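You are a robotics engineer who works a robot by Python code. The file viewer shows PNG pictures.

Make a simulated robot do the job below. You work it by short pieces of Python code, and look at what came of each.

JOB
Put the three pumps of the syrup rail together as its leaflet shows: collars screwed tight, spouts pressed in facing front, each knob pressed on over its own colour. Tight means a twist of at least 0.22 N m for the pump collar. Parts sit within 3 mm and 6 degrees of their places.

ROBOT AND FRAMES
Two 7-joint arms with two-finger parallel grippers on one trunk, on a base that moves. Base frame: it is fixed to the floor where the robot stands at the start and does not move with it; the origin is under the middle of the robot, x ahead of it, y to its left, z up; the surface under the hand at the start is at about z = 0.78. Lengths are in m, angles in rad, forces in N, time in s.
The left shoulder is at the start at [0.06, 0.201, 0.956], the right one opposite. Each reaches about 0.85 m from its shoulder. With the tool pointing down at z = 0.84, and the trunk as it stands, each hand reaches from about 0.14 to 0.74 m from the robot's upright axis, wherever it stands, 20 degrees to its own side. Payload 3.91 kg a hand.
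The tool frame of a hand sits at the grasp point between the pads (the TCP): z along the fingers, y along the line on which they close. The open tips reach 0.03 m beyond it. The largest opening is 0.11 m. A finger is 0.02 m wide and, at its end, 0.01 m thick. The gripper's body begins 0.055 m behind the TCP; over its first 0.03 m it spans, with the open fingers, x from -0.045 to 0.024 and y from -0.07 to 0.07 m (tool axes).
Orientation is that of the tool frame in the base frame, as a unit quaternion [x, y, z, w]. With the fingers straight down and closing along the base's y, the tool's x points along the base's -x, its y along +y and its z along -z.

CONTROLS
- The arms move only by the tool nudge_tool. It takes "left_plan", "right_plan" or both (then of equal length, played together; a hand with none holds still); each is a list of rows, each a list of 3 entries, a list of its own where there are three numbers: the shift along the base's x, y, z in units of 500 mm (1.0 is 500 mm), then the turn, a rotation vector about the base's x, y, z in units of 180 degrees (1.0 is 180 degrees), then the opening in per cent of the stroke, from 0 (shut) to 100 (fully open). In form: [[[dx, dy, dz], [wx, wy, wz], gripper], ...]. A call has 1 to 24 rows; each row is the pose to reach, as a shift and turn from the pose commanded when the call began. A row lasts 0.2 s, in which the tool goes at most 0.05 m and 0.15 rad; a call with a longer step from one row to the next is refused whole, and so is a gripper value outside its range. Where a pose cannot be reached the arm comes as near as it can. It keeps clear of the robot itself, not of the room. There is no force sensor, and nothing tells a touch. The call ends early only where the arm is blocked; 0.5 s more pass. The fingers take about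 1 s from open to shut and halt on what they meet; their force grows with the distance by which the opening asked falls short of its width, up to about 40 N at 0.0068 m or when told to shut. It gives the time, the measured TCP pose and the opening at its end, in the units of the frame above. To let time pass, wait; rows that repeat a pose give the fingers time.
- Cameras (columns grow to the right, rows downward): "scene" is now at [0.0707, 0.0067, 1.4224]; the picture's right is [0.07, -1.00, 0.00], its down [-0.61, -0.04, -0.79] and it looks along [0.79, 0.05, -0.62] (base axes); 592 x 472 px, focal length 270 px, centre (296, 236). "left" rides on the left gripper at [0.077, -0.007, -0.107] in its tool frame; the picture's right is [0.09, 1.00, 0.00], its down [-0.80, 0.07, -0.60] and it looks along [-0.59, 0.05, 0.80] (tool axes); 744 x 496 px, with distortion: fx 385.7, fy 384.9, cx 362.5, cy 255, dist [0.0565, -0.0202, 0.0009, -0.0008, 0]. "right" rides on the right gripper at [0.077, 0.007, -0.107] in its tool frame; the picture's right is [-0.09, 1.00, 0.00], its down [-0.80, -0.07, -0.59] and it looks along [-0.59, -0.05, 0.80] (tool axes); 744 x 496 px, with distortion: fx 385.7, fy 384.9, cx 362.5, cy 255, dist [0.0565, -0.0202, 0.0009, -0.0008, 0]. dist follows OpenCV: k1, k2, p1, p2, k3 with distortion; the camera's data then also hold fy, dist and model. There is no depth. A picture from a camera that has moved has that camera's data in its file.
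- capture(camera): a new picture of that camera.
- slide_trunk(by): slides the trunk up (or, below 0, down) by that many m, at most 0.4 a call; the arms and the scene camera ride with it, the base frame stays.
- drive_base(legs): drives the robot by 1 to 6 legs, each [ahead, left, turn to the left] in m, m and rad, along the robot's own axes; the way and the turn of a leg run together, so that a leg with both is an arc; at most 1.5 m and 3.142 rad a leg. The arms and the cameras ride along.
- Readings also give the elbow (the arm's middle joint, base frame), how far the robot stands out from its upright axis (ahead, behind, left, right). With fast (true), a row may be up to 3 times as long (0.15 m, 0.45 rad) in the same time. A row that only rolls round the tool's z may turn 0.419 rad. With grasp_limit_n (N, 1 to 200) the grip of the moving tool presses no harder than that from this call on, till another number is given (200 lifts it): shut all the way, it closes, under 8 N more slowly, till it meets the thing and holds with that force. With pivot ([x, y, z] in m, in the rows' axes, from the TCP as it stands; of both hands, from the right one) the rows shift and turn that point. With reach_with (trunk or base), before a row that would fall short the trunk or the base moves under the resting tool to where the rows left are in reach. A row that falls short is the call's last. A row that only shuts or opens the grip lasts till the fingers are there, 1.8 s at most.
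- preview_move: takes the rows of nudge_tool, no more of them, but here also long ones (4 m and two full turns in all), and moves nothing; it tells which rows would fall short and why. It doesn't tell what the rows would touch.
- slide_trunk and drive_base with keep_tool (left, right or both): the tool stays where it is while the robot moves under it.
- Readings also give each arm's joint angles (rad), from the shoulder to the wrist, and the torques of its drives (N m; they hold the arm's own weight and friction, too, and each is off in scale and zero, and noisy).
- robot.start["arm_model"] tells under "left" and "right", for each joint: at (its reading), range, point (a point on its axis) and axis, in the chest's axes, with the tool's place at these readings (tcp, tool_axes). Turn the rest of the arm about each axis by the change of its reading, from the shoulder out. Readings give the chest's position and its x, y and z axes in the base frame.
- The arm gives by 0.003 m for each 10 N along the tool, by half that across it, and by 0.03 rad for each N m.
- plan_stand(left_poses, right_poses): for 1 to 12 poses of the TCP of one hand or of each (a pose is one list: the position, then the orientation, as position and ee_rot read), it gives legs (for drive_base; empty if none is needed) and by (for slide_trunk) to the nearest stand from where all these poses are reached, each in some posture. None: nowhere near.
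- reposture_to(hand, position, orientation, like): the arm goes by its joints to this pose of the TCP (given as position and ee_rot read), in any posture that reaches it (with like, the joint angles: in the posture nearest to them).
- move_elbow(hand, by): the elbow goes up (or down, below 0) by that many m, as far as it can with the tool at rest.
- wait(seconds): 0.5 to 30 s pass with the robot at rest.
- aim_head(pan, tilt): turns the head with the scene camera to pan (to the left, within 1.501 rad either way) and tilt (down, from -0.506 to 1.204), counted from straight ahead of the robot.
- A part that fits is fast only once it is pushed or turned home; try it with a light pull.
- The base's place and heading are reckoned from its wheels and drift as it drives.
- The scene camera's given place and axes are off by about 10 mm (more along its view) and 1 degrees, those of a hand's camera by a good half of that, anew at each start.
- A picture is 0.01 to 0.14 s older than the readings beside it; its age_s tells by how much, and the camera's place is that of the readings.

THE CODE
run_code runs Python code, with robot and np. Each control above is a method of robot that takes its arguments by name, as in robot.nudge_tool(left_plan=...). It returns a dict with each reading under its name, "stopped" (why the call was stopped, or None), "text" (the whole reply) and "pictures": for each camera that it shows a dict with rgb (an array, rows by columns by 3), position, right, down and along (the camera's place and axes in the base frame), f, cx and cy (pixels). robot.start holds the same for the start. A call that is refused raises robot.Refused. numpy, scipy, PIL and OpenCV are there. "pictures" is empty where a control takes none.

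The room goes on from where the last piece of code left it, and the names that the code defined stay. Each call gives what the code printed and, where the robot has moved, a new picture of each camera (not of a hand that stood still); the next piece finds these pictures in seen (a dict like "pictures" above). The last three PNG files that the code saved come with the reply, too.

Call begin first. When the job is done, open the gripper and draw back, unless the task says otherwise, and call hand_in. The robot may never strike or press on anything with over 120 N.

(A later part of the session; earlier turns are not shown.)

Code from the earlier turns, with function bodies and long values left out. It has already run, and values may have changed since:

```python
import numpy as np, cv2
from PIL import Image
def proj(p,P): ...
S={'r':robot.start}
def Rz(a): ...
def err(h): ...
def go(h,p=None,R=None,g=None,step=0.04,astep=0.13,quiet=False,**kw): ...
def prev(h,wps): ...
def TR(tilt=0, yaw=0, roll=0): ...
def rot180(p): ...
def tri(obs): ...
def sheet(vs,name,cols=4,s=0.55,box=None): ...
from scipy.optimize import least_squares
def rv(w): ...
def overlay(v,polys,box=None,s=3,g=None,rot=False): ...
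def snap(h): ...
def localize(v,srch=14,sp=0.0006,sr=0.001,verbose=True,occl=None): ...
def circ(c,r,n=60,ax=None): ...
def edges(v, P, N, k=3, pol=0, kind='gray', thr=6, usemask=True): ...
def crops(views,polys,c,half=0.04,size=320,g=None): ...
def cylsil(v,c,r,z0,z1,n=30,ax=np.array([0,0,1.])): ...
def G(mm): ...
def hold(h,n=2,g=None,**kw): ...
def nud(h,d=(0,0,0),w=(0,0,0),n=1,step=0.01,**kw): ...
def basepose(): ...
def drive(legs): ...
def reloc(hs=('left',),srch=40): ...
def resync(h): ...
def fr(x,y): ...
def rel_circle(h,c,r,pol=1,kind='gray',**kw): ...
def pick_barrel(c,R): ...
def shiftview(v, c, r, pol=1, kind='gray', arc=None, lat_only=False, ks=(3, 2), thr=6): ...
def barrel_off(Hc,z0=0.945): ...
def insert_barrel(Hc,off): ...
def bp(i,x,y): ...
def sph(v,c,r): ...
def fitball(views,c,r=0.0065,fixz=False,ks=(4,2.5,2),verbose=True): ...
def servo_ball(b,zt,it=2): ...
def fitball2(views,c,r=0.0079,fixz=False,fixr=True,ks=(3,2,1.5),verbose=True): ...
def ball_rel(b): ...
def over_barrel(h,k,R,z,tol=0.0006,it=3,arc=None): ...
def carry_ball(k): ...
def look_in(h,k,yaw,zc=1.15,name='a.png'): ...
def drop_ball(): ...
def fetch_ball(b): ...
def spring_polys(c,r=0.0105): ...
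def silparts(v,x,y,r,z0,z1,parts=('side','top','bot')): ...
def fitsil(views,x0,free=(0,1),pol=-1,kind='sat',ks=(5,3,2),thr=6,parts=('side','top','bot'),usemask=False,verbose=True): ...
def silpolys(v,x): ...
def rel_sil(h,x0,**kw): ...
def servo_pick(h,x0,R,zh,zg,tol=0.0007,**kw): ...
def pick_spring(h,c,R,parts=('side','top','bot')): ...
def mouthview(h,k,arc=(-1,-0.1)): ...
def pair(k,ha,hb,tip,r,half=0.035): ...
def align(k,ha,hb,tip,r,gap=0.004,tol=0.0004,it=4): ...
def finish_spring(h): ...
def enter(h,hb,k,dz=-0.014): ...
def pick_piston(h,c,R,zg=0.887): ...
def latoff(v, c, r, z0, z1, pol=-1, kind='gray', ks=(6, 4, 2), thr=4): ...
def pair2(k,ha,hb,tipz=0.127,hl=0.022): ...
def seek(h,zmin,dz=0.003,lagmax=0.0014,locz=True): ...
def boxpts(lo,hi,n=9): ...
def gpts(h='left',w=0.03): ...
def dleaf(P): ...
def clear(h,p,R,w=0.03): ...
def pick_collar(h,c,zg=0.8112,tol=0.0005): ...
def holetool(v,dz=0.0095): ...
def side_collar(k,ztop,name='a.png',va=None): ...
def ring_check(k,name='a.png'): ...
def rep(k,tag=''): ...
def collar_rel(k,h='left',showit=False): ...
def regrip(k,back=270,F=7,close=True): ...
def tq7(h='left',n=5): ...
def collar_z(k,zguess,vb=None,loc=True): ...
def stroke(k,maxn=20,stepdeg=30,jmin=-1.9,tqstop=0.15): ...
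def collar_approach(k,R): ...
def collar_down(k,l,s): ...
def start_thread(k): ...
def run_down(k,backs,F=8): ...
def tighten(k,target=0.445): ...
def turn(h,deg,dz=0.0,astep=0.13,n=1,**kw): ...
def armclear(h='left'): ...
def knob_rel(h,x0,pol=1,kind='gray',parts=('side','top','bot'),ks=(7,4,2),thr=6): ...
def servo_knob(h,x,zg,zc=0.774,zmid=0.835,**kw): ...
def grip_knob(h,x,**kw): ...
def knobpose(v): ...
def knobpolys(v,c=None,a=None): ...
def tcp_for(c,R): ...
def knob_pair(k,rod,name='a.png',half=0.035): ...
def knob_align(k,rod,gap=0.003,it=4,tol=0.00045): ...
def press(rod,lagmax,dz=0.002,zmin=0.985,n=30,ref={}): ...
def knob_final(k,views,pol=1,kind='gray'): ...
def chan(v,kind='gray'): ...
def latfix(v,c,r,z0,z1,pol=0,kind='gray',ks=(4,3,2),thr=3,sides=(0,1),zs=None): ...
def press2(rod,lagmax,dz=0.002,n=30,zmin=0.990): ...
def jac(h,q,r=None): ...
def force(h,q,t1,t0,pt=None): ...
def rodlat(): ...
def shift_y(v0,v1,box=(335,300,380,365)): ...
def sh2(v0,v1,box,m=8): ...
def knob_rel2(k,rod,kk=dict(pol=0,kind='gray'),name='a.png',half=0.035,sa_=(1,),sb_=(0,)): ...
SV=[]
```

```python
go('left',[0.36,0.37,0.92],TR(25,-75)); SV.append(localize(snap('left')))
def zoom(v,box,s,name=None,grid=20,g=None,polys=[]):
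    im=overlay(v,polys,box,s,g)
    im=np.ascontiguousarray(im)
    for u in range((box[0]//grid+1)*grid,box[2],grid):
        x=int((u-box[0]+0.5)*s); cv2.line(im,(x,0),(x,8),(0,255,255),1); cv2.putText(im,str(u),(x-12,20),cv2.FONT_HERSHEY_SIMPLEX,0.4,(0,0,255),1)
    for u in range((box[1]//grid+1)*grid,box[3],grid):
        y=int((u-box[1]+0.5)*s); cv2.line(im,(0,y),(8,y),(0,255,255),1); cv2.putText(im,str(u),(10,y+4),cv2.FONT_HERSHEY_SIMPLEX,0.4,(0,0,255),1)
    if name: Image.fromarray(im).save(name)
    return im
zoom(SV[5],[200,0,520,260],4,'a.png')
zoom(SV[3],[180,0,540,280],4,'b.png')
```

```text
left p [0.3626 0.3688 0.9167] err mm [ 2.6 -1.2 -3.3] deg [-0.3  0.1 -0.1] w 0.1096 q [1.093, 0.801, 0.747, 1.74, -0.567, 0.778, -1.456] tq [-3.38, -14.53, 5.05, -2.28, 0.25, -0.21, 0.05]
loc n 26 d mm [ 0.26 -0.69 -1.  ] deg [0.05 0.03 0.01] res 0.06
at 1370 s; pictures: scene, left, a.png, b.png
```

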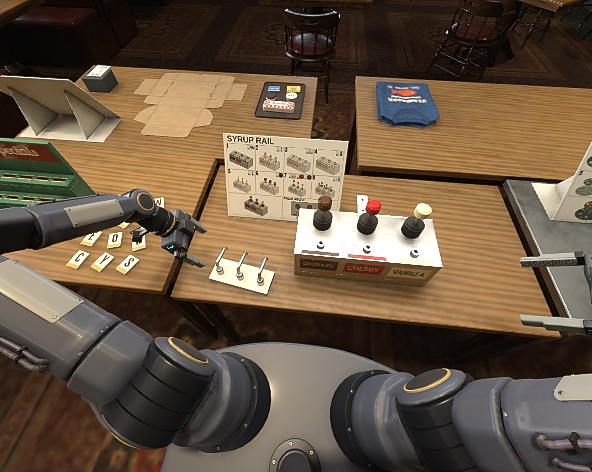

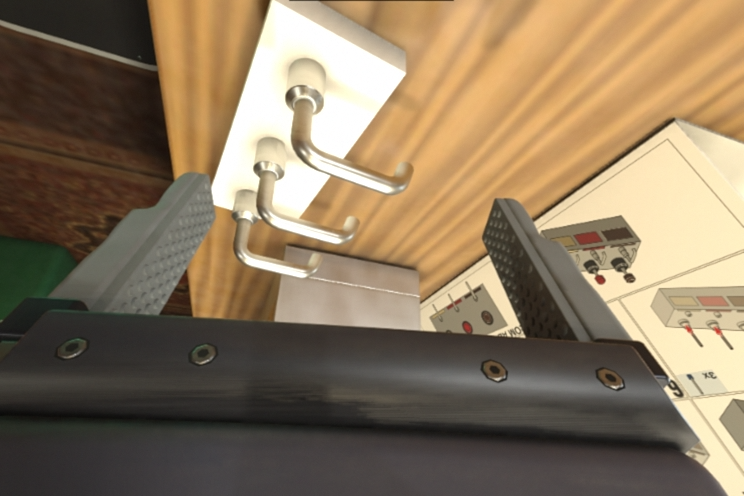

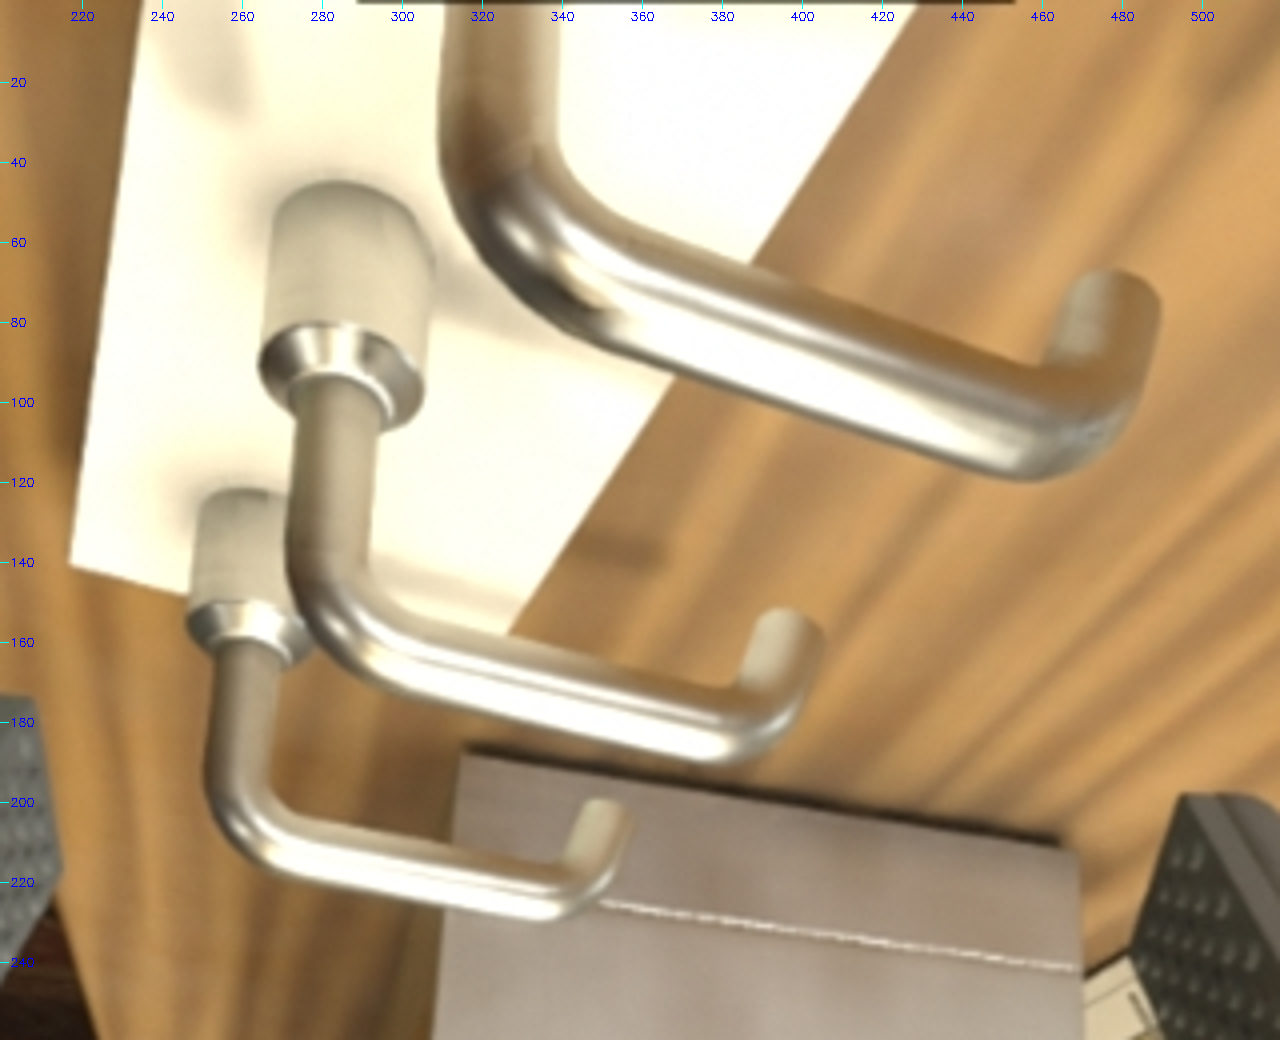

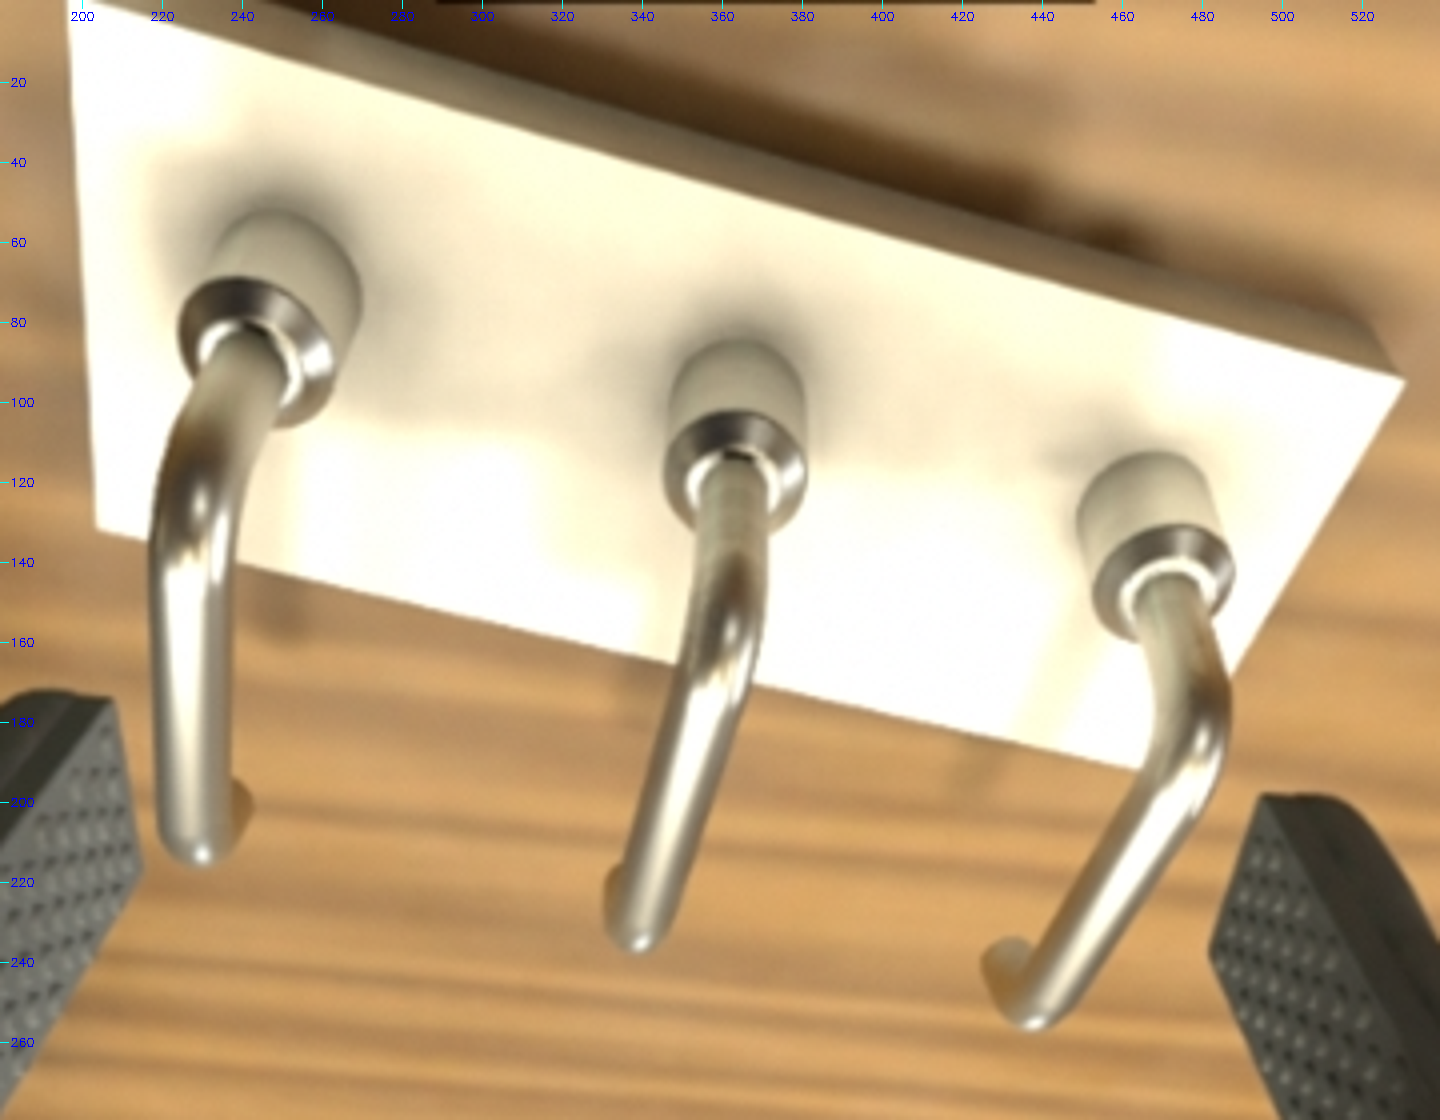

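```python
o=0.375
def zp(x,y,x0,y0=0,s=4): return ((x+0.5)/s-0.5+x0,(y+0.5)/s-0.5+y0)
v3,v5,v6=SV[3],SV[5],SV[6]
print('A sh',tri([(v3,*zp(257,352,180)),(v5,*zp(248,635,200))]))
print('B sh',tri([(v3,*zp(736,474,180)),(v5,*zp(342,378,200))]))
print('C sh',tri([(v3,*zp(1165,585,180)),(v6,304.5,99)]))
print('A tip',tri([(v3,*zp(228,805,180)),(v5,*zp(608,815,200))]))
print('B tip',tri([(v3,*zp(630,888,180)),(v5,*zp(790,632,200))]))
print('C tip',tri([(v3,*zp(1012,962,180)),(v5,*zp(1115,300,200))]))
print('holder corner',tri([(v3,*zp(97,527,180)),(v5,*zp(520,612,200))]) )
print('holder corner',tri([(v3,*zp(1405,380,180)),(v6,273,0)]) )
```

```text
A sh (array([0.3195, 0.1856, 0.8026]), [[0.1, -0.2], [0.1, 0.1]])
B sh (array([0.3308, 0.2544, 0.8019]), [[-0.1, 0.2], [-0.2, -0.2]])
C sh (array([0.342 , 0.3239, 0.8018]), [[0.3, -0.6], [0.5, 0.6]])
A tip (array([0.3868, 0.1762, 0.8212]), [[0.2, -0.6], [0.3, 0.4]])
B tip (array([0.3988, 0.2429, 0.8199]), [[0.2, -0.8], [0.6, 0.8]])
C tip (array([0.4098, 0.3132, 0.8195]), [[0.2, -0.6], [0.6, 0.9]])
holder corner (array([0.3727, 0.1417, 0.7612]), [[0.7, -2.5], [1.5, 1.7]])
holder corner (array([0.3166, 0.3574, 0.7801]), [[-0.1, 0.1], [-0.1, -0.1]])
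at 1370 s; pictures: none, as the robot has not moved
```

```python
SPM=dict(rb=0.0095,hb=0.022,hc=0.0255,rc=0.006,rt=0.0048,h1=0.054,x2=0.064,h2=0.056,x3=0.0685,h3=0.040)
def fillet(P0,P1,P2,r,n=8):
    a=(P0-P1)/np.linalg.norm(P0-P1); b=(P2-P1)/np.linalg.norm(P2-P1); t=np.linspace(0,1,n)[:,None]
    return (1-t)**2*(P1+a*r)+2*t*(1-t)*P1+t**2*(P1+b*r)
def spline_sp(M):
    A=np.array([0,0,M['hc']]);B=np.array([0,0,M['h1']]);C=np.array([M['x2'],0,M['h2']]);D=np.array([M['x3'],0,M['h3']])
    f1=fillet(A,B,C,0.013); f2=fillet(B,C,D,0.009)
    L=lambda a,b,n:a+np.linspace(0,1,n)[:,None]*(b-a)
    return {'up':L(A+[0,0,0.002],f1[0],12),'b1':f1,'arm':L(f1[-1],f2[0],24),'b2':f2,'tip':L(f2[-1],D,6)}
def tubesil(v,C,r):
    T=np.gradient(C,axis=0); T/=np.linalg.norm(T,axis=1,keepdims=True); d=C-v['position']; d=d-T*(d*T).sum(1,keepdims=True); L=np.linalg.norm(d,axis=1,keepdims=True); d/=L; s=np.cross(T,d); out=[]
    for sg in (1,-1):
        N=sg*s*np.sqrt(1-(r/L)**2)-d*r/L; out.append((C+r*N,N))
    return out
def sp_sil(v,p,R,M=None,parts=('boss','up','b1','arm','b2','tip')):
    M=M or SPM; S_=spline_sp(M); out=[]
    for k in parts:
        if k=='boss': out+=[('boss',)+x for x in cylsil(v,p,M['rb'],0.002,M['hb']-0.001,14,R[:,2])]
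        elif k=='plug': out+=[('plug',)+x for x in cylsil(v,p,M['rp'],-M['lp']+0.002,-0.001,10,R[:,2])]
        else: out+=[(k,)+x for x in tubesil(v,p+S_[k]@R.T,M['rt'])]
    return out
def sp_polys(v,p,R,M=None,plug=False):
    M=M or SPM; z=R[:,2]; S_=spline_sp(M); tp=p+S_['tip']@R.T
    o=[x[1] for x in sp_sil(v,p,R,M)]+[circ(p,M['rb'],ax=z),circ(p+z*M['hb'],M['rb'],ax=z),circ(p+z*M['hc'],M['rc'],ax=z),circ(tp[-1],M['rt'],ax=tp[-1]-tp[0])]
    if plug: o+=[x[1] for x in sp_sil(v,p,R,M,('plug',))]+[circ(p-z*M['lp'],M['rp'],ax=z)]
    return o
SP=[(np.array([0.3195,0.1853,0.780]),Rz(-9.2)),(np.array([0.3308,0.2544,0.780]),Rz(-9.2)),(np.array([0.342,0.3237,0.780]),Rz(-9.2))]
def spshow(k,views,name='a.png',half=0.06,size=500,cols=3):
    p,R=SP[k]; ims=[]
    for v in views: ims+=[np.ascontiguousarray(i[::-1,::-1]) for i in crops([v],sp_polys(v,p,R),p+R@[0.03,0,0.03],half,size)]
    sheet(ims,name,cols=cols,s=1)
spshow(1,SV[1:])
```

```text
at 1370 s; pictures: a.png
```

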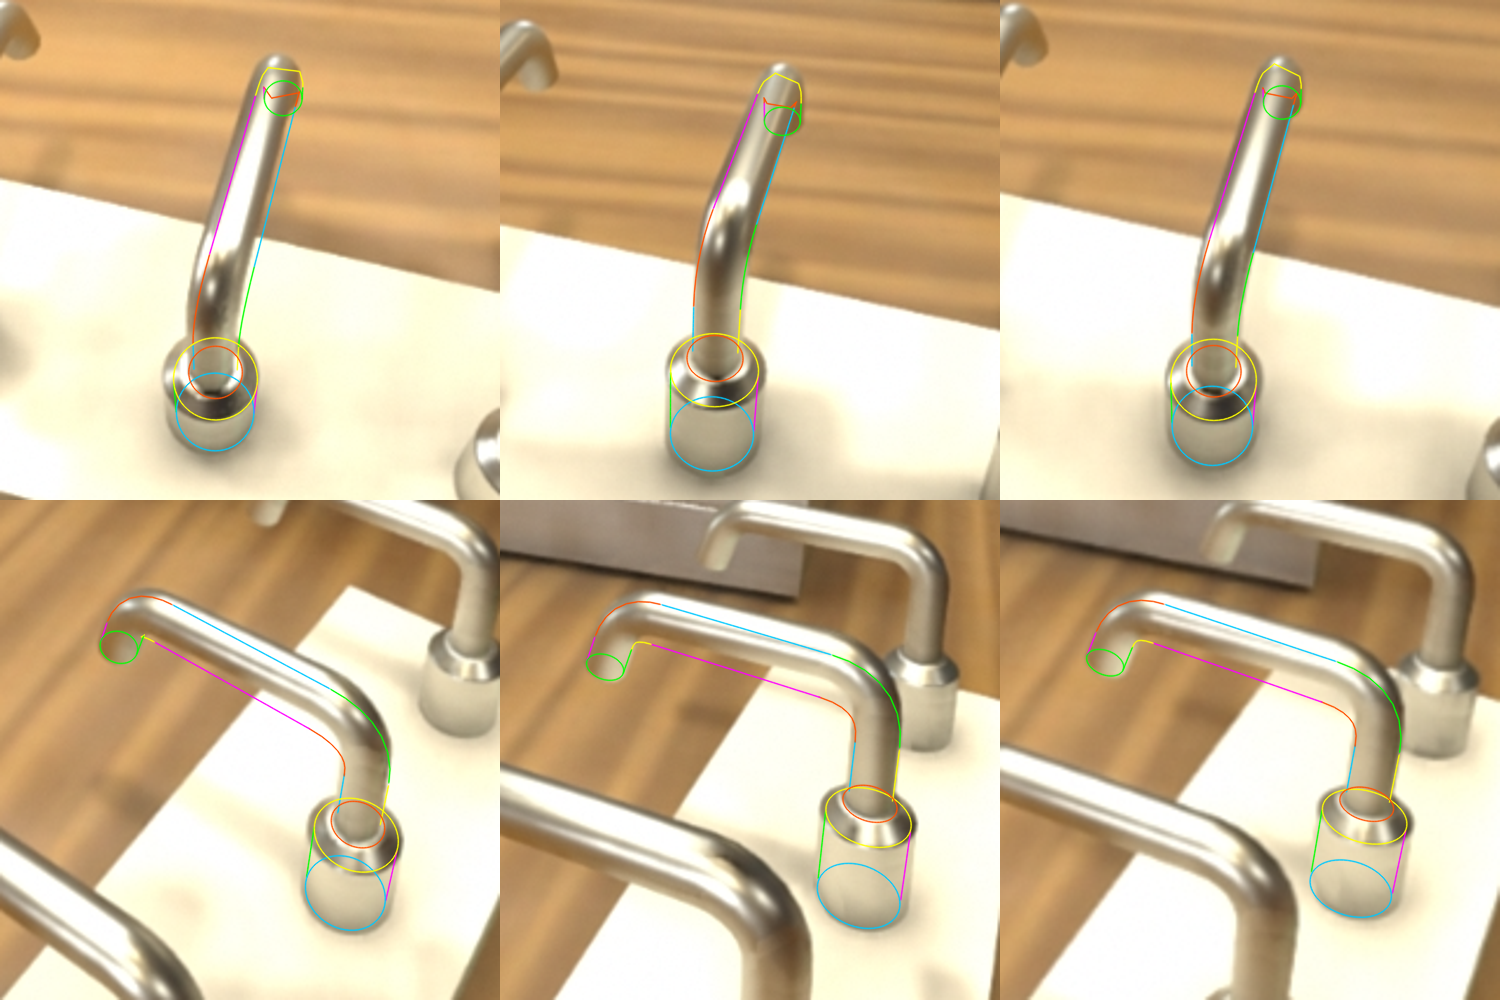

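```python
SPM.update(rb=0.0105,rt=0.005,h1=0.057,h2=0.0572,hc=0.027,rc=0.0065)
def shiftv(v,d):
    q=dict(v); q['position']=v['position']+d; q['tp']=v['tp']+d; return q
keys=['rb','rt','h1','x2','h2','x3','h3','hb']
views=SV[1:]; dv=np.zeros((len(views),3)); xs=np.array([[*p[:2],-9.2] for p,R in SP]); zb=0.780
def items(v,p,R,M):
    o=[(P,N) for k,P,N in sp_sil(v,p,R,M,('boss','up','b1','arm','tip'))]
    return o
for it,kk in enumerate((4,3,2,2)):
    obs=[]
    for j,v in enumerate(views):
        vv=shiftv(v,dv[j])
        for k in range(3):
            p=np.array([*xs[k,:2],zb]);R=Rz(xs[k,2])
            for m,(P,N) in enumerate(items(vv,p,R,SPM)):
                i,px,n=edges(vv,P,N,k=kk,kind='br',thr=4)
                if len(i)>=3: obs.append((j,k,m,i,px,n))
    def unpack(x):
        M=dict(SPM); M.update({k:SPM[k]+x[i] for i,k in enumerate(keys)}); n=len(keys)
        return M,xs+x[n:n+9].reshape(3,3)*[1,1,1000],dv+x[n+9:].reshape(-1,3)
    def f(x):
        M,X,D=unpack(x); cache={}; r=[]
        for j,k,m,i,px,n in obs:
            if (j,k) not in cache:
                vv=shiftv(views[j],D[j]); cache[j,k]=(vv,items(vv,np.array([*X[k,:2],zb]),Rz(X[k,2]),M))
            vv,I=cache[j,k]; r.append(((proj(vv,I[m][0][i])[0]-px)*n).sum(1)/0.5)
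        return np.concatenate(r+[D.ravel()/0.0004,x[:len(keys)]/0.002])
    s=least_squares(f,np.zeros(len(keys)+9+dv.size),x_scale=0.001,loss='soft_l1',max_nfev=8)
    SPM,xs,dv=unpack(s.x); print(np.median(abs(s.fun))*0.5,{k:round(v*1000,1) for k,v in SPM.items()})
print(xs,(dv*1000).round(1))
SP=[(np.array([*x[:2],zb]),Rz(x[2])) for x in xs]
SV2=[shiftv(v,d) for v,d in zip(views,dv)]
spshow(0,SV2)
```

```text
0.4386258110933608 {'rb': np.float64(11.0), 'hb': np.float64(20.9), 'hc': 27.0, 'rc': 6.5, 'rt': np.float64(5.3), 'h1': np.float64(59.4), 'x2': np.float64(62.4), 'h2': np.float64(59.2), 'x3': np.float64(68.0), 'h3': np.float64(39.6)}
0.34199708035368265 {'rb': np.float64(11.2), 'hb': np.float64(20.7), 'hc': 27.0, 'rc': 6.5, 'rt': np.float64(5.3), 'h1': np.float64(60.0), 'x2': np.float64(62.4), 'h2': np.float64(59.2), 'x3': np.float64(68.2), 'h3': np.float64(39.6)}
0.320967821190853 {'rb': np.float64(11.3), 'hb': np.float64(20.6), 'hc': 27.0, 'rc': 6.5, 'rt': np.float64(5.3), 'h1': np.float64(60.3), 'x2': np.float64(62.4), 'h2': np.float64(59.1), 'x3': np.float64(68.3), 'h3': np.float64(39.5)}
0.31349820034516485 {'rb': np.float64(11.4), 'hb': np.float64(20.6), 'hc': 27.0, 'rc': 6.5, 'rt': np.float64(5.3), 'h1': np.float64(60.3), 'x2': np.float64(62.4), 'h2': np.float64(59.1), 'x3': np.float64(68.3), 'h3': np.float64(39.5)}
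[[ 0.3201  0.1858 -9.2471]
 [ 0.331   0.2541 -8.8311]
 [ 0.3423  0.3229 -9.079 ]] [[-0.1 -1.2 -0.8]
 [ 1.2  0.4 -1. ]
 [ 0.2  0.1 -0.8]
 [-0.5 -0.2  0.9]
 [-0.3  0.4  1. ]
 [ 0.1 -0.1  0.7]]
at 1370 s; pictures: a.png
```

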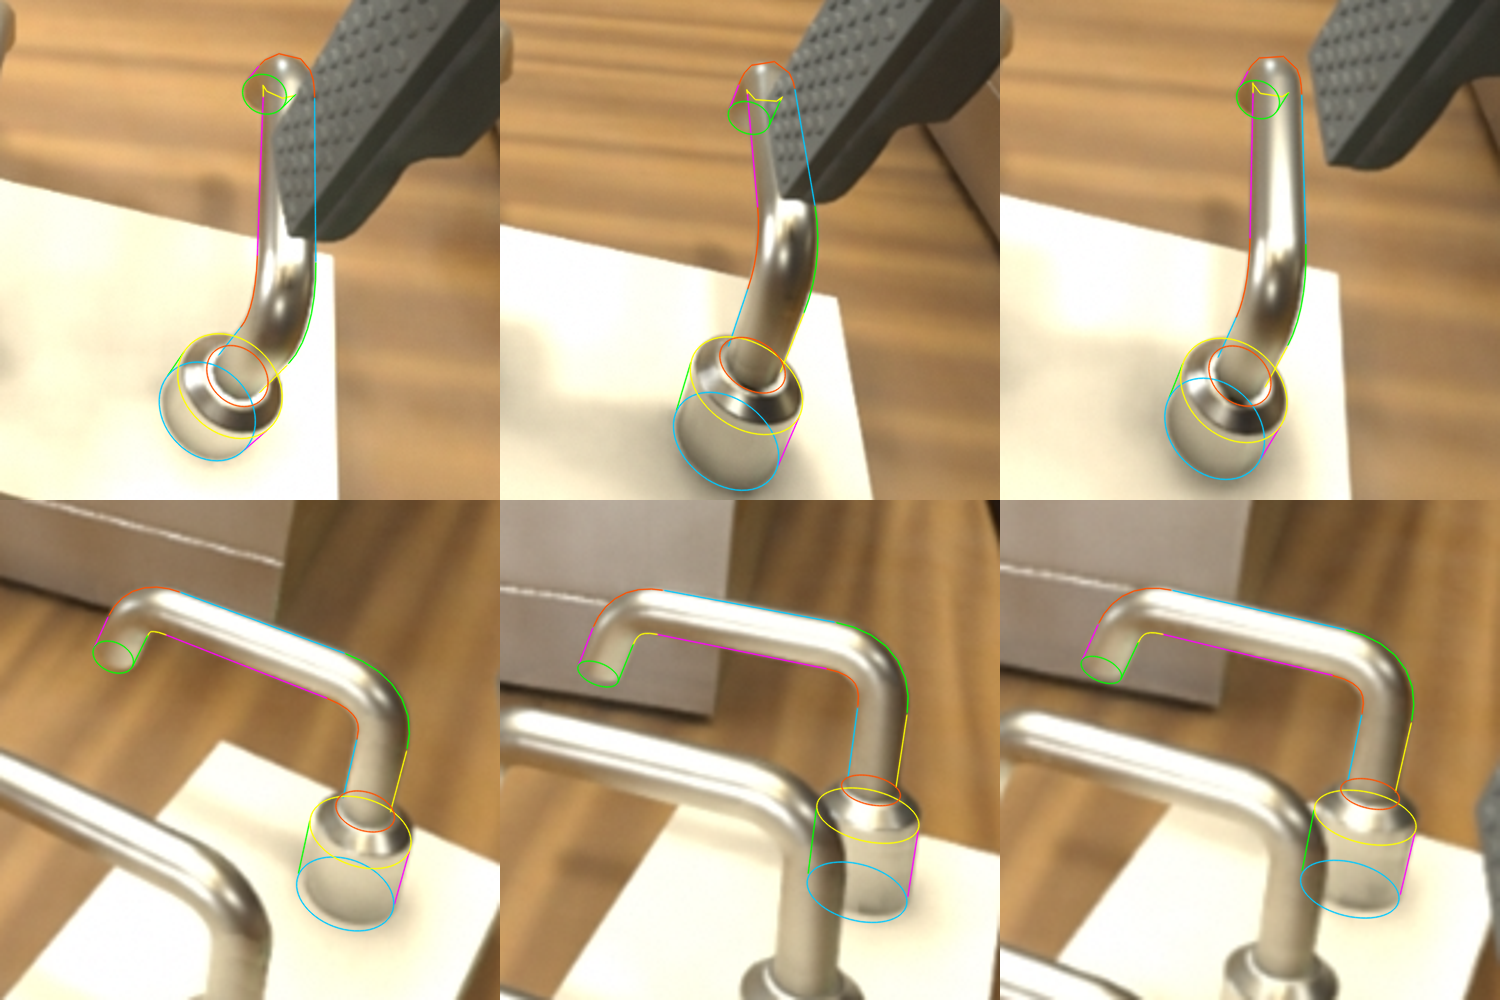

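```python
SPM.update(rb=0.0105,hb=0.0215,rt=0.0051)
go('left',[0.36,0.30,1.0],TR(10,-40))
go('left',[0.38,0.20,1.08],TR(0))
SOCK=[np.array([0.4012,0.0076,0.927]),np.array([0.4027,-0.1272,0.927]),np.array([0.4043,-0.262,0.927])]
prev('left',[([0.39,0.10,1.08],TR(0,0,-60)),([0.40,0.01,1.08],TR(0,0,-120)),([0.40,0.01,1.08],TR(0,0,-179)),([0.401,0.008,0.98],None if 0 else TR(0,0,-179)),([0.403,-0.127,1.08],TR(0,0,-179)),([0.403,-0.127,0.98],TR(0,0,-179)),([0.404,-0.262,1.08],TR(0,0,-179)),([0.404,-0.262,0.98],TR(0,0,-179))])
```

```text
left p [0.362  0.2973 1.0006] err mm [ 2.  -2.7  0.6] deg [-0.1  0.   0.2] w 0.1096 q [0.548, 0.45, 0.44, 1.962, -0.642, 0.695, -0.401] tq [-3.2, -11.12, 3.85, -4.73, 0.09, -0.27, -0.01]
left p [0.3822 0.199  1.0812] err mm [ 2.2 -1.   1.2] deg [ 0.1 -0.1  0. ] w 0.1096 q [0.084, 0.471, 0.363, 1.747, -0.571, 1.112, 0.541] tq [-4.16, -10.85, 3.17, -5.85, -0.02, -0.12, -0.04]
left hand would fall short: row 7 (row 7: joint 4 at its end (1 is at the shoulder); short by 0.011 m and 0.0 rad; another posture of the arm reaches the last pose; with reach_with the robot looks for a place from which the rows are in reach)
at 1374 s; pictures: scene, left
```

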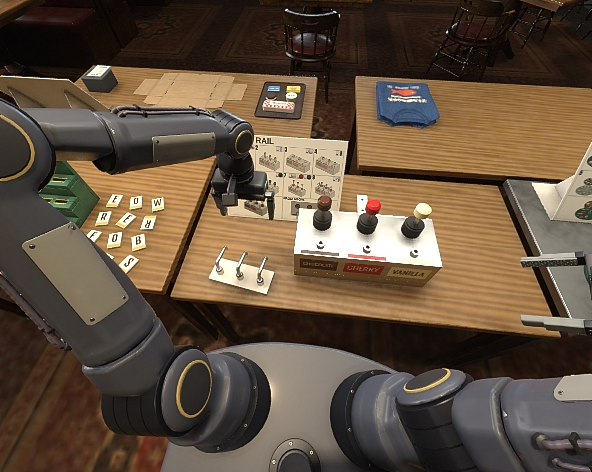

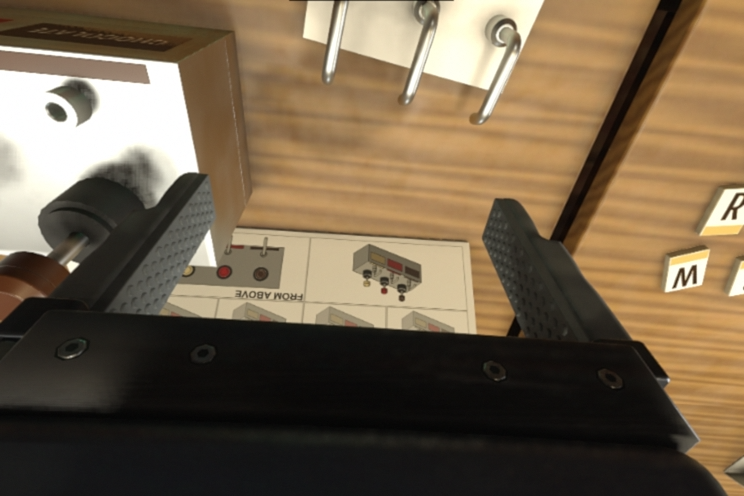

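```python
go('left',[0.42,0.26,1.12],TR(0),quiet=True)
p1,R1=basepose(); d=R1[:2,:2].T@(np.array([-0.03,-0.03])-p1[:2]); drive([[float(d[0]),float(d[1]),0]])
go('left',[0.52,0.22,1.12],TR(0))
reloc(); resync('left'); resync('right')
KV=[]
go('left',[0.40,0.03,1.10],TR(0),quiet=True)
go('left',[0.385,0.008,1.02],TR(0)); KV.append(localize(snap('left')))
go('left',[0.39,0.008,0.985],TR(0)); KV.append(localize(snap('left')))
def sockpolys(c,ro=0.012,ri=0.005): return [circ(c,ro),circ(c,ri),circ([c[0],c[1],0.9115],ro)]
ims=[]
for v in KV: ims+=[np.ascontiguousarray(i[::-1,::-1]) for i in crops([v],sockpolys(SOCK[0]),SOCK[0],0.03,700,1.5)]
sheet(ims,'a.png',cols=2,s=1)
```

```text
base [-0.0335 -0.0364  0.    ] 0.39 chest z 1.1464
left p [0.5267 0.2251 1.1207] err mm [6.7 5.1 0.7] deg [ 0.  -0.1 -0.1] w 0.1096 q [0.168, 0.642, 0.318, 1.222, -0.552, 1.37, 0.216] tq [-5.41, -14.23, 2.89, -6.07, -0.12, -0.14, -0.04]
loc n 105 d mm [-1.92  1.83 -0.46] deg [-0.08  0.01  0.12] res 0.06
loc n 101 d mm [ 0.05  0.   -0.02] deg [-0.    0.01  0.  ] res 0.05
dz -0.0004802441207876207
reloc yaw 0.12 base [-0.0349 -0.0357  0.    ] 0.51
resync left [7.7 4.5 1.3]
resync right [3.5 5.5 0.3]
left p [0.385  0.0065 1.0169] err mm [ 0.  -1.5 -3.1] deg [ 0.2 -0.3  0. ] w 0.1096 q [-0.229, 0.693, 0.316, 1.826, -0.651, 0.939, 0.953] tq [-4.01, -12.32, 3.23, -4.85, 0.06, -0.01, -0.05]
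few 0
left p [0.3901 0.0067 0.9825] err mm [ 0.1 -1.3 -2.5] deg [ 0.2 -0.2  0. ] w 0.1096 q [-0.227, 0.77, 0.271, 1.827, -0.698, 0.857, 0.976] tq [-4.61, -12.75, 2.92, -4.22, -0.1, -0.13, 0.02]
few 0
at 1381 s; pictures: scene, right, left, a.png
```

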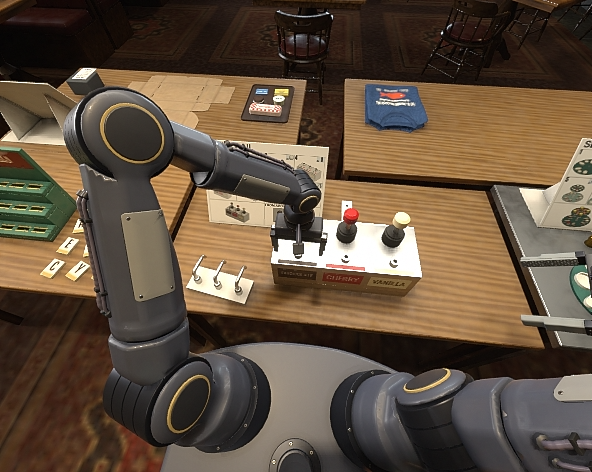

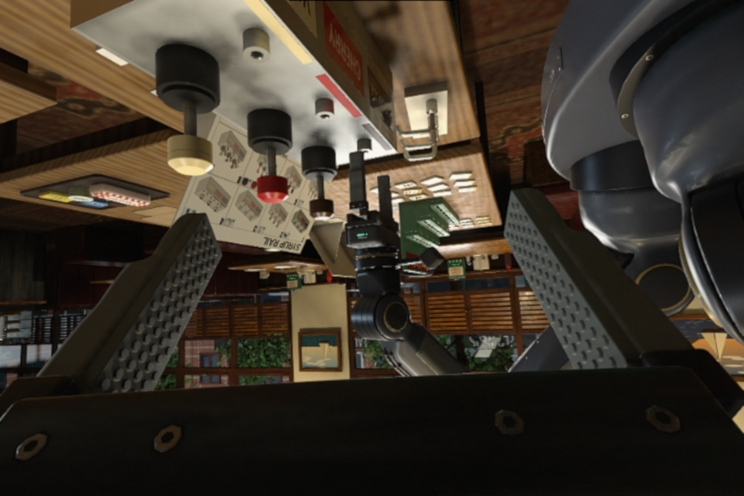

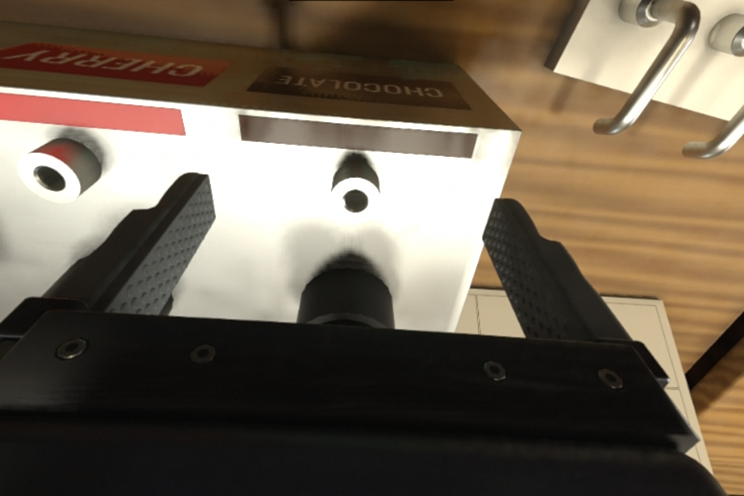

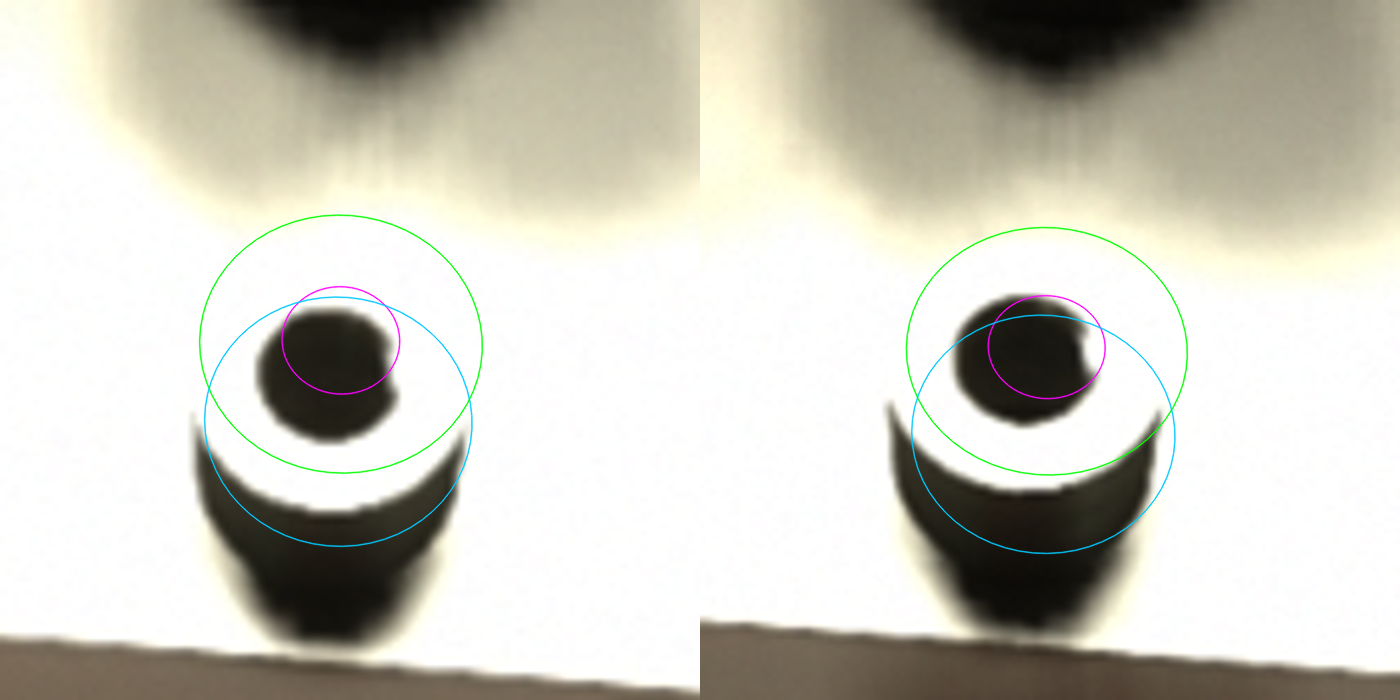

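```python
def sp_fit(views,p,R,free=(0,1,5),parts=('boss','up','b1','arm','tip'),ks=(5,3,2),kind='br',M=None,prior=None,verbose=True,circs=True,maskv=True):
    M=M or SPM; x=np.zeros(6); free=list(free)
    def pr(x): return p+x[:3],rv(x[3:])@R
    def its(v,x):
        p_,R_=pr(x); o=[(P,N) for k,P,N in sp_sil(v,p_,R_,M,parts)]
        if circs:
            c=p_+R_[:,2]*M['hb']; P=circ(c,M['rb'],40,ax=R_[:,2]); N=(P-c)/M['rb']; d=v['position']-c; d-=R_[:,2]*(d@R_[:,2]); d/=np.linalg.norm(d)
            a=np.linspace(-1.3,1.3,24); s=np.cross(R_[:,2],d); N=np.cos(a)[:,None]*d+np.sin(a)[:,None]*s; o.append((c+N*M['rb'],N))
        return o
    for kk in ks:
        obs=[]
        for j,v in enumerate(views):
            for m,(P,N) in enumerate(its(v,x)):
                i,px,n=edges(v,P,N,k=kk,kind=kind,thr=4,usemask=maskv)
                if len(i)>=3: obs.append((j,m,i,px,n))
        def f(y):
            xx=np.zeros(6); xx[free]=y; I=[its(v,xx) for v in views]
            r=[((proj(views[j],I[j][m][0][i])[0]-px)*n).sum(1)/0.5 for j,m,i,px,n in obs]
            return np.concatenate(r+[xx/(np.array([.003]*3+[.05]*3) if prior is None else prior)])
        s=least_squares(f,x[free],x_scale=0.001,loss='soft_l1'); x[free]=s.x
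    if verbose: print('spfit d',(x[:3]*1000).round(2),np.degrees(x[3:]).round(2),'res',(np.median(abs(s.fun))*0.5).round(2),len(s.fun))
    return pr(x)
def yawof(R): return np.degrees(np.arctan2(R[1,0],R[0,0]))
def spview(views,p,R,name='a.png',half=0.06,size=700,plug=False,c=None,extra=[],g=None):
    ims=[]
    for v in views: ims+=[np.ascontiguousarray(i[::-1,::-1]) for i in crops([v],sp_polys(v,p,R,plug=plug)+extra,(p+R@[0.02,0,0.03]) if c is None else c,half,size,g)]
    sheet(ims,name,cols=len(ims),s=1)
go('left',[0.37,0.02,1.07],TR(0),quiet=True)
k=0; p,R=SP[k]; GOFF=np.array([0.003,0,0.060])
go('left',[0.34,0.186,1.05],TR(0,0,yawof(R)),g=G(36),quiet=True)
go('left',p+R@GOFF+[0,0,0.05],TR(0,0,yawof(R)))
v=snap('left'); p1,R1=sp_fit([v],p,R); spview([v],p1,R1)
print('grasp pt in tool',((p1+R1@GOFF-v['tp'])@v['tR']*1000).round(1),'yaw',yawof(R1),yawof(-v['tR']))
```

```text
left p [0.32   0.1849 0.8867] err mm [-3.  -0.4 -3.3] deg [ 0.1 -0.2 -0. ] w 0.0359 q [0.112, 0.7, -0.007, 2.196, -1.075, 0.396, 0.744] tq [-4.59, -11.16, 1.76, -1.27, -0.08, -0.06, 0.04]
spfit d [-1.9   0.84  0.  ] [0.   0.   0.08] res 0.4 91
grasp pt in tool [-2.3 -0.7 47.4] yaw -9.16297405870971 -9.290338915311164
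at 1385 s; pictures: scene, left, a.png
```

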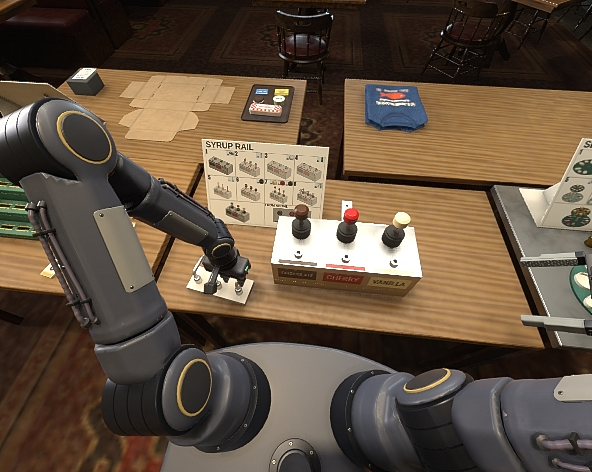

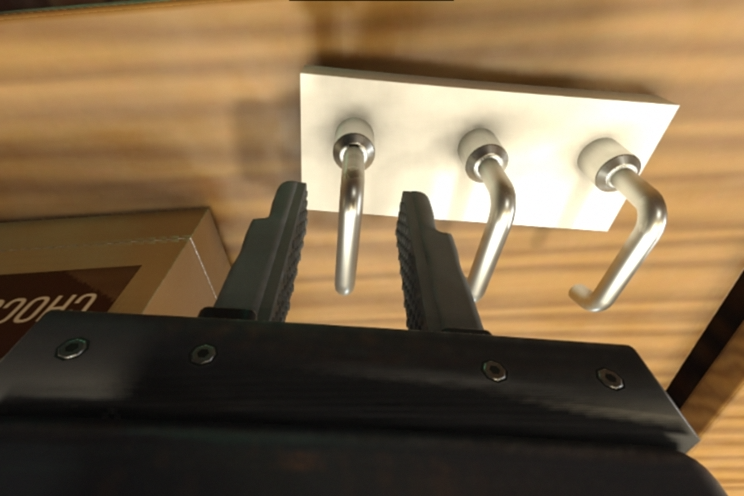

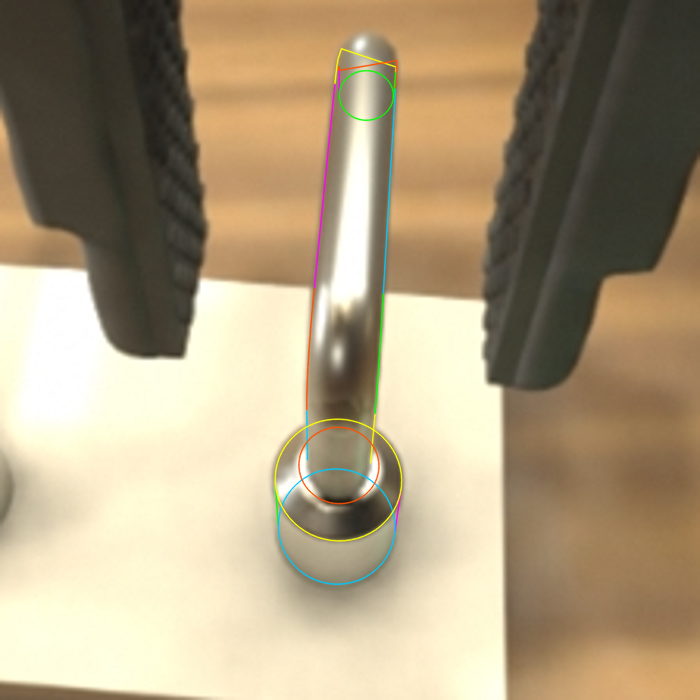

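```python
d=p1+R1@GOFF-v['tp']
nud('left',d,step=0.012,n=1)
v=snap('left'); p2,R2=sp_fit([v],p1,R1); 
print('grasp pt in tool',((p2+R2@GOFF-v['tp'])@v['tR']*1000).round(1),'yaw',yawof(R2),yawof(-v['tR']),'tilt',np.degrees(v['tR'][:2,2]).round(2))
spview([v],p2,R2)
```

```text
spfit d [ 0.62 -1.04  0.  ] [ 0.   0.  -0.1] res 0.59 60
grasp pt in tool [ 1.6  0.2 -0.7] yaw -9.266291073890534 -9.248997028304053 tilt [0.29 0.23]
at 1386 s; pictures: scene, left, a.png
```

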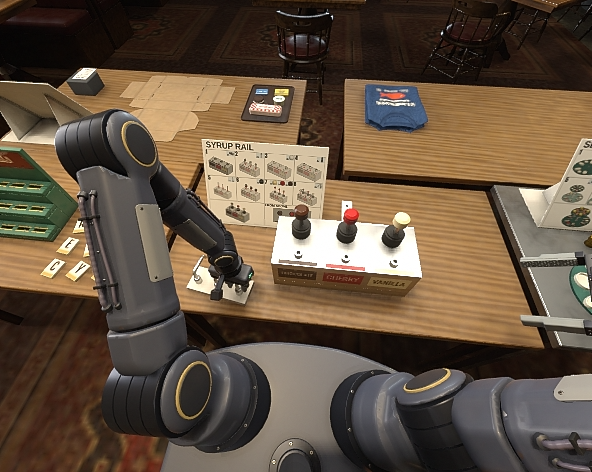

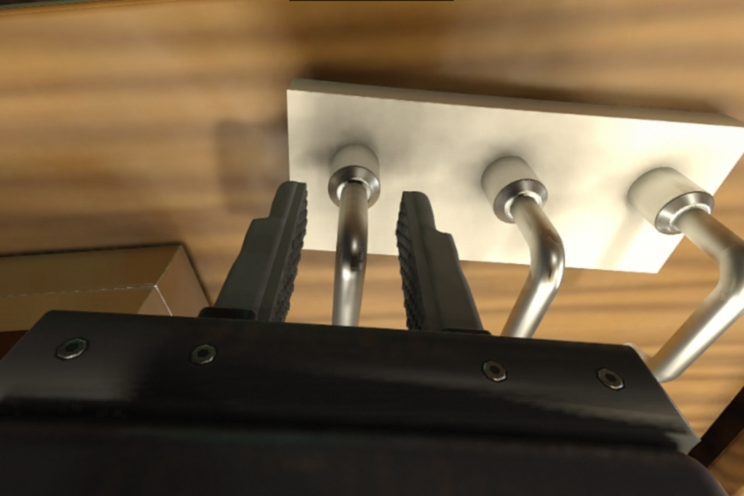

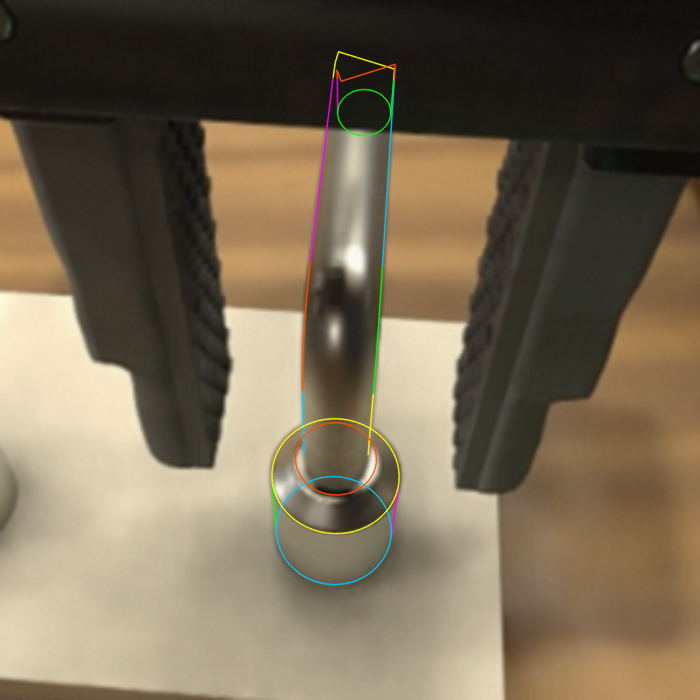

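```python
nud('left',v['tR']@[0.0014,0.0002,0],n=1)
hold('left',2,g=0,grasp_limit_n=40); print('w',S['r']['left_grip_width'])
v0=snap('left'); tq0=np.array(S['r']['left_joint torques'])
p3,R3=sp_fit([v0],p2,R2,parts=('boss','arm'))
ST={'p':(p3-v0['tp'])@v0['tR'],'R':v0['tR'].T@R3}; print('spout in tool',(ST['p']*1000).round(1),ST['R'].round(3))
nud('left',[0,0,0.004],step=0.002,n=1); print(err('left'),force('left',S['r']['left_joint angles'],S['r']['left_joint torques'],tq0))
v1=snap('left')
nud('left',[0,0,0.008],step=0.003,n=1); print(err('left'),force('left',S['r']['left_joint angles'],S['r']['left_joint torques'],tq0))
v2=snap('left')
sheet([rot180(x) for x in (v0,v1,v2)],'a.png',cols=2,s=1)
```

```text
w 0.0102
spfit d [0.1  0.77 0.  ] [ 0.    0.   -0.46] res 0.35 45
spout in tool [ 3.7 -0.1 59.7] [[-1.    -0.009 -0.003]
 [-0.009  1.     0.005]
 [ 0.003  0.005 -1.   ]]
(array([-0.0018,  0.0003, -0.0011]), array([ 0.0044, -0.0036, -0.0026])) [ 3.22  1.9   1.3  -0.84  1.69 -0.17]
(array([-0.0015,  0.0004, -0.0024]), array([ 0.0084, -0.0031, -0.0007])) [-1.78  1.72 -0.03 -0.21 -0.11 -0.  ]
at 1390 s; pictures: scene, left, a.png
```

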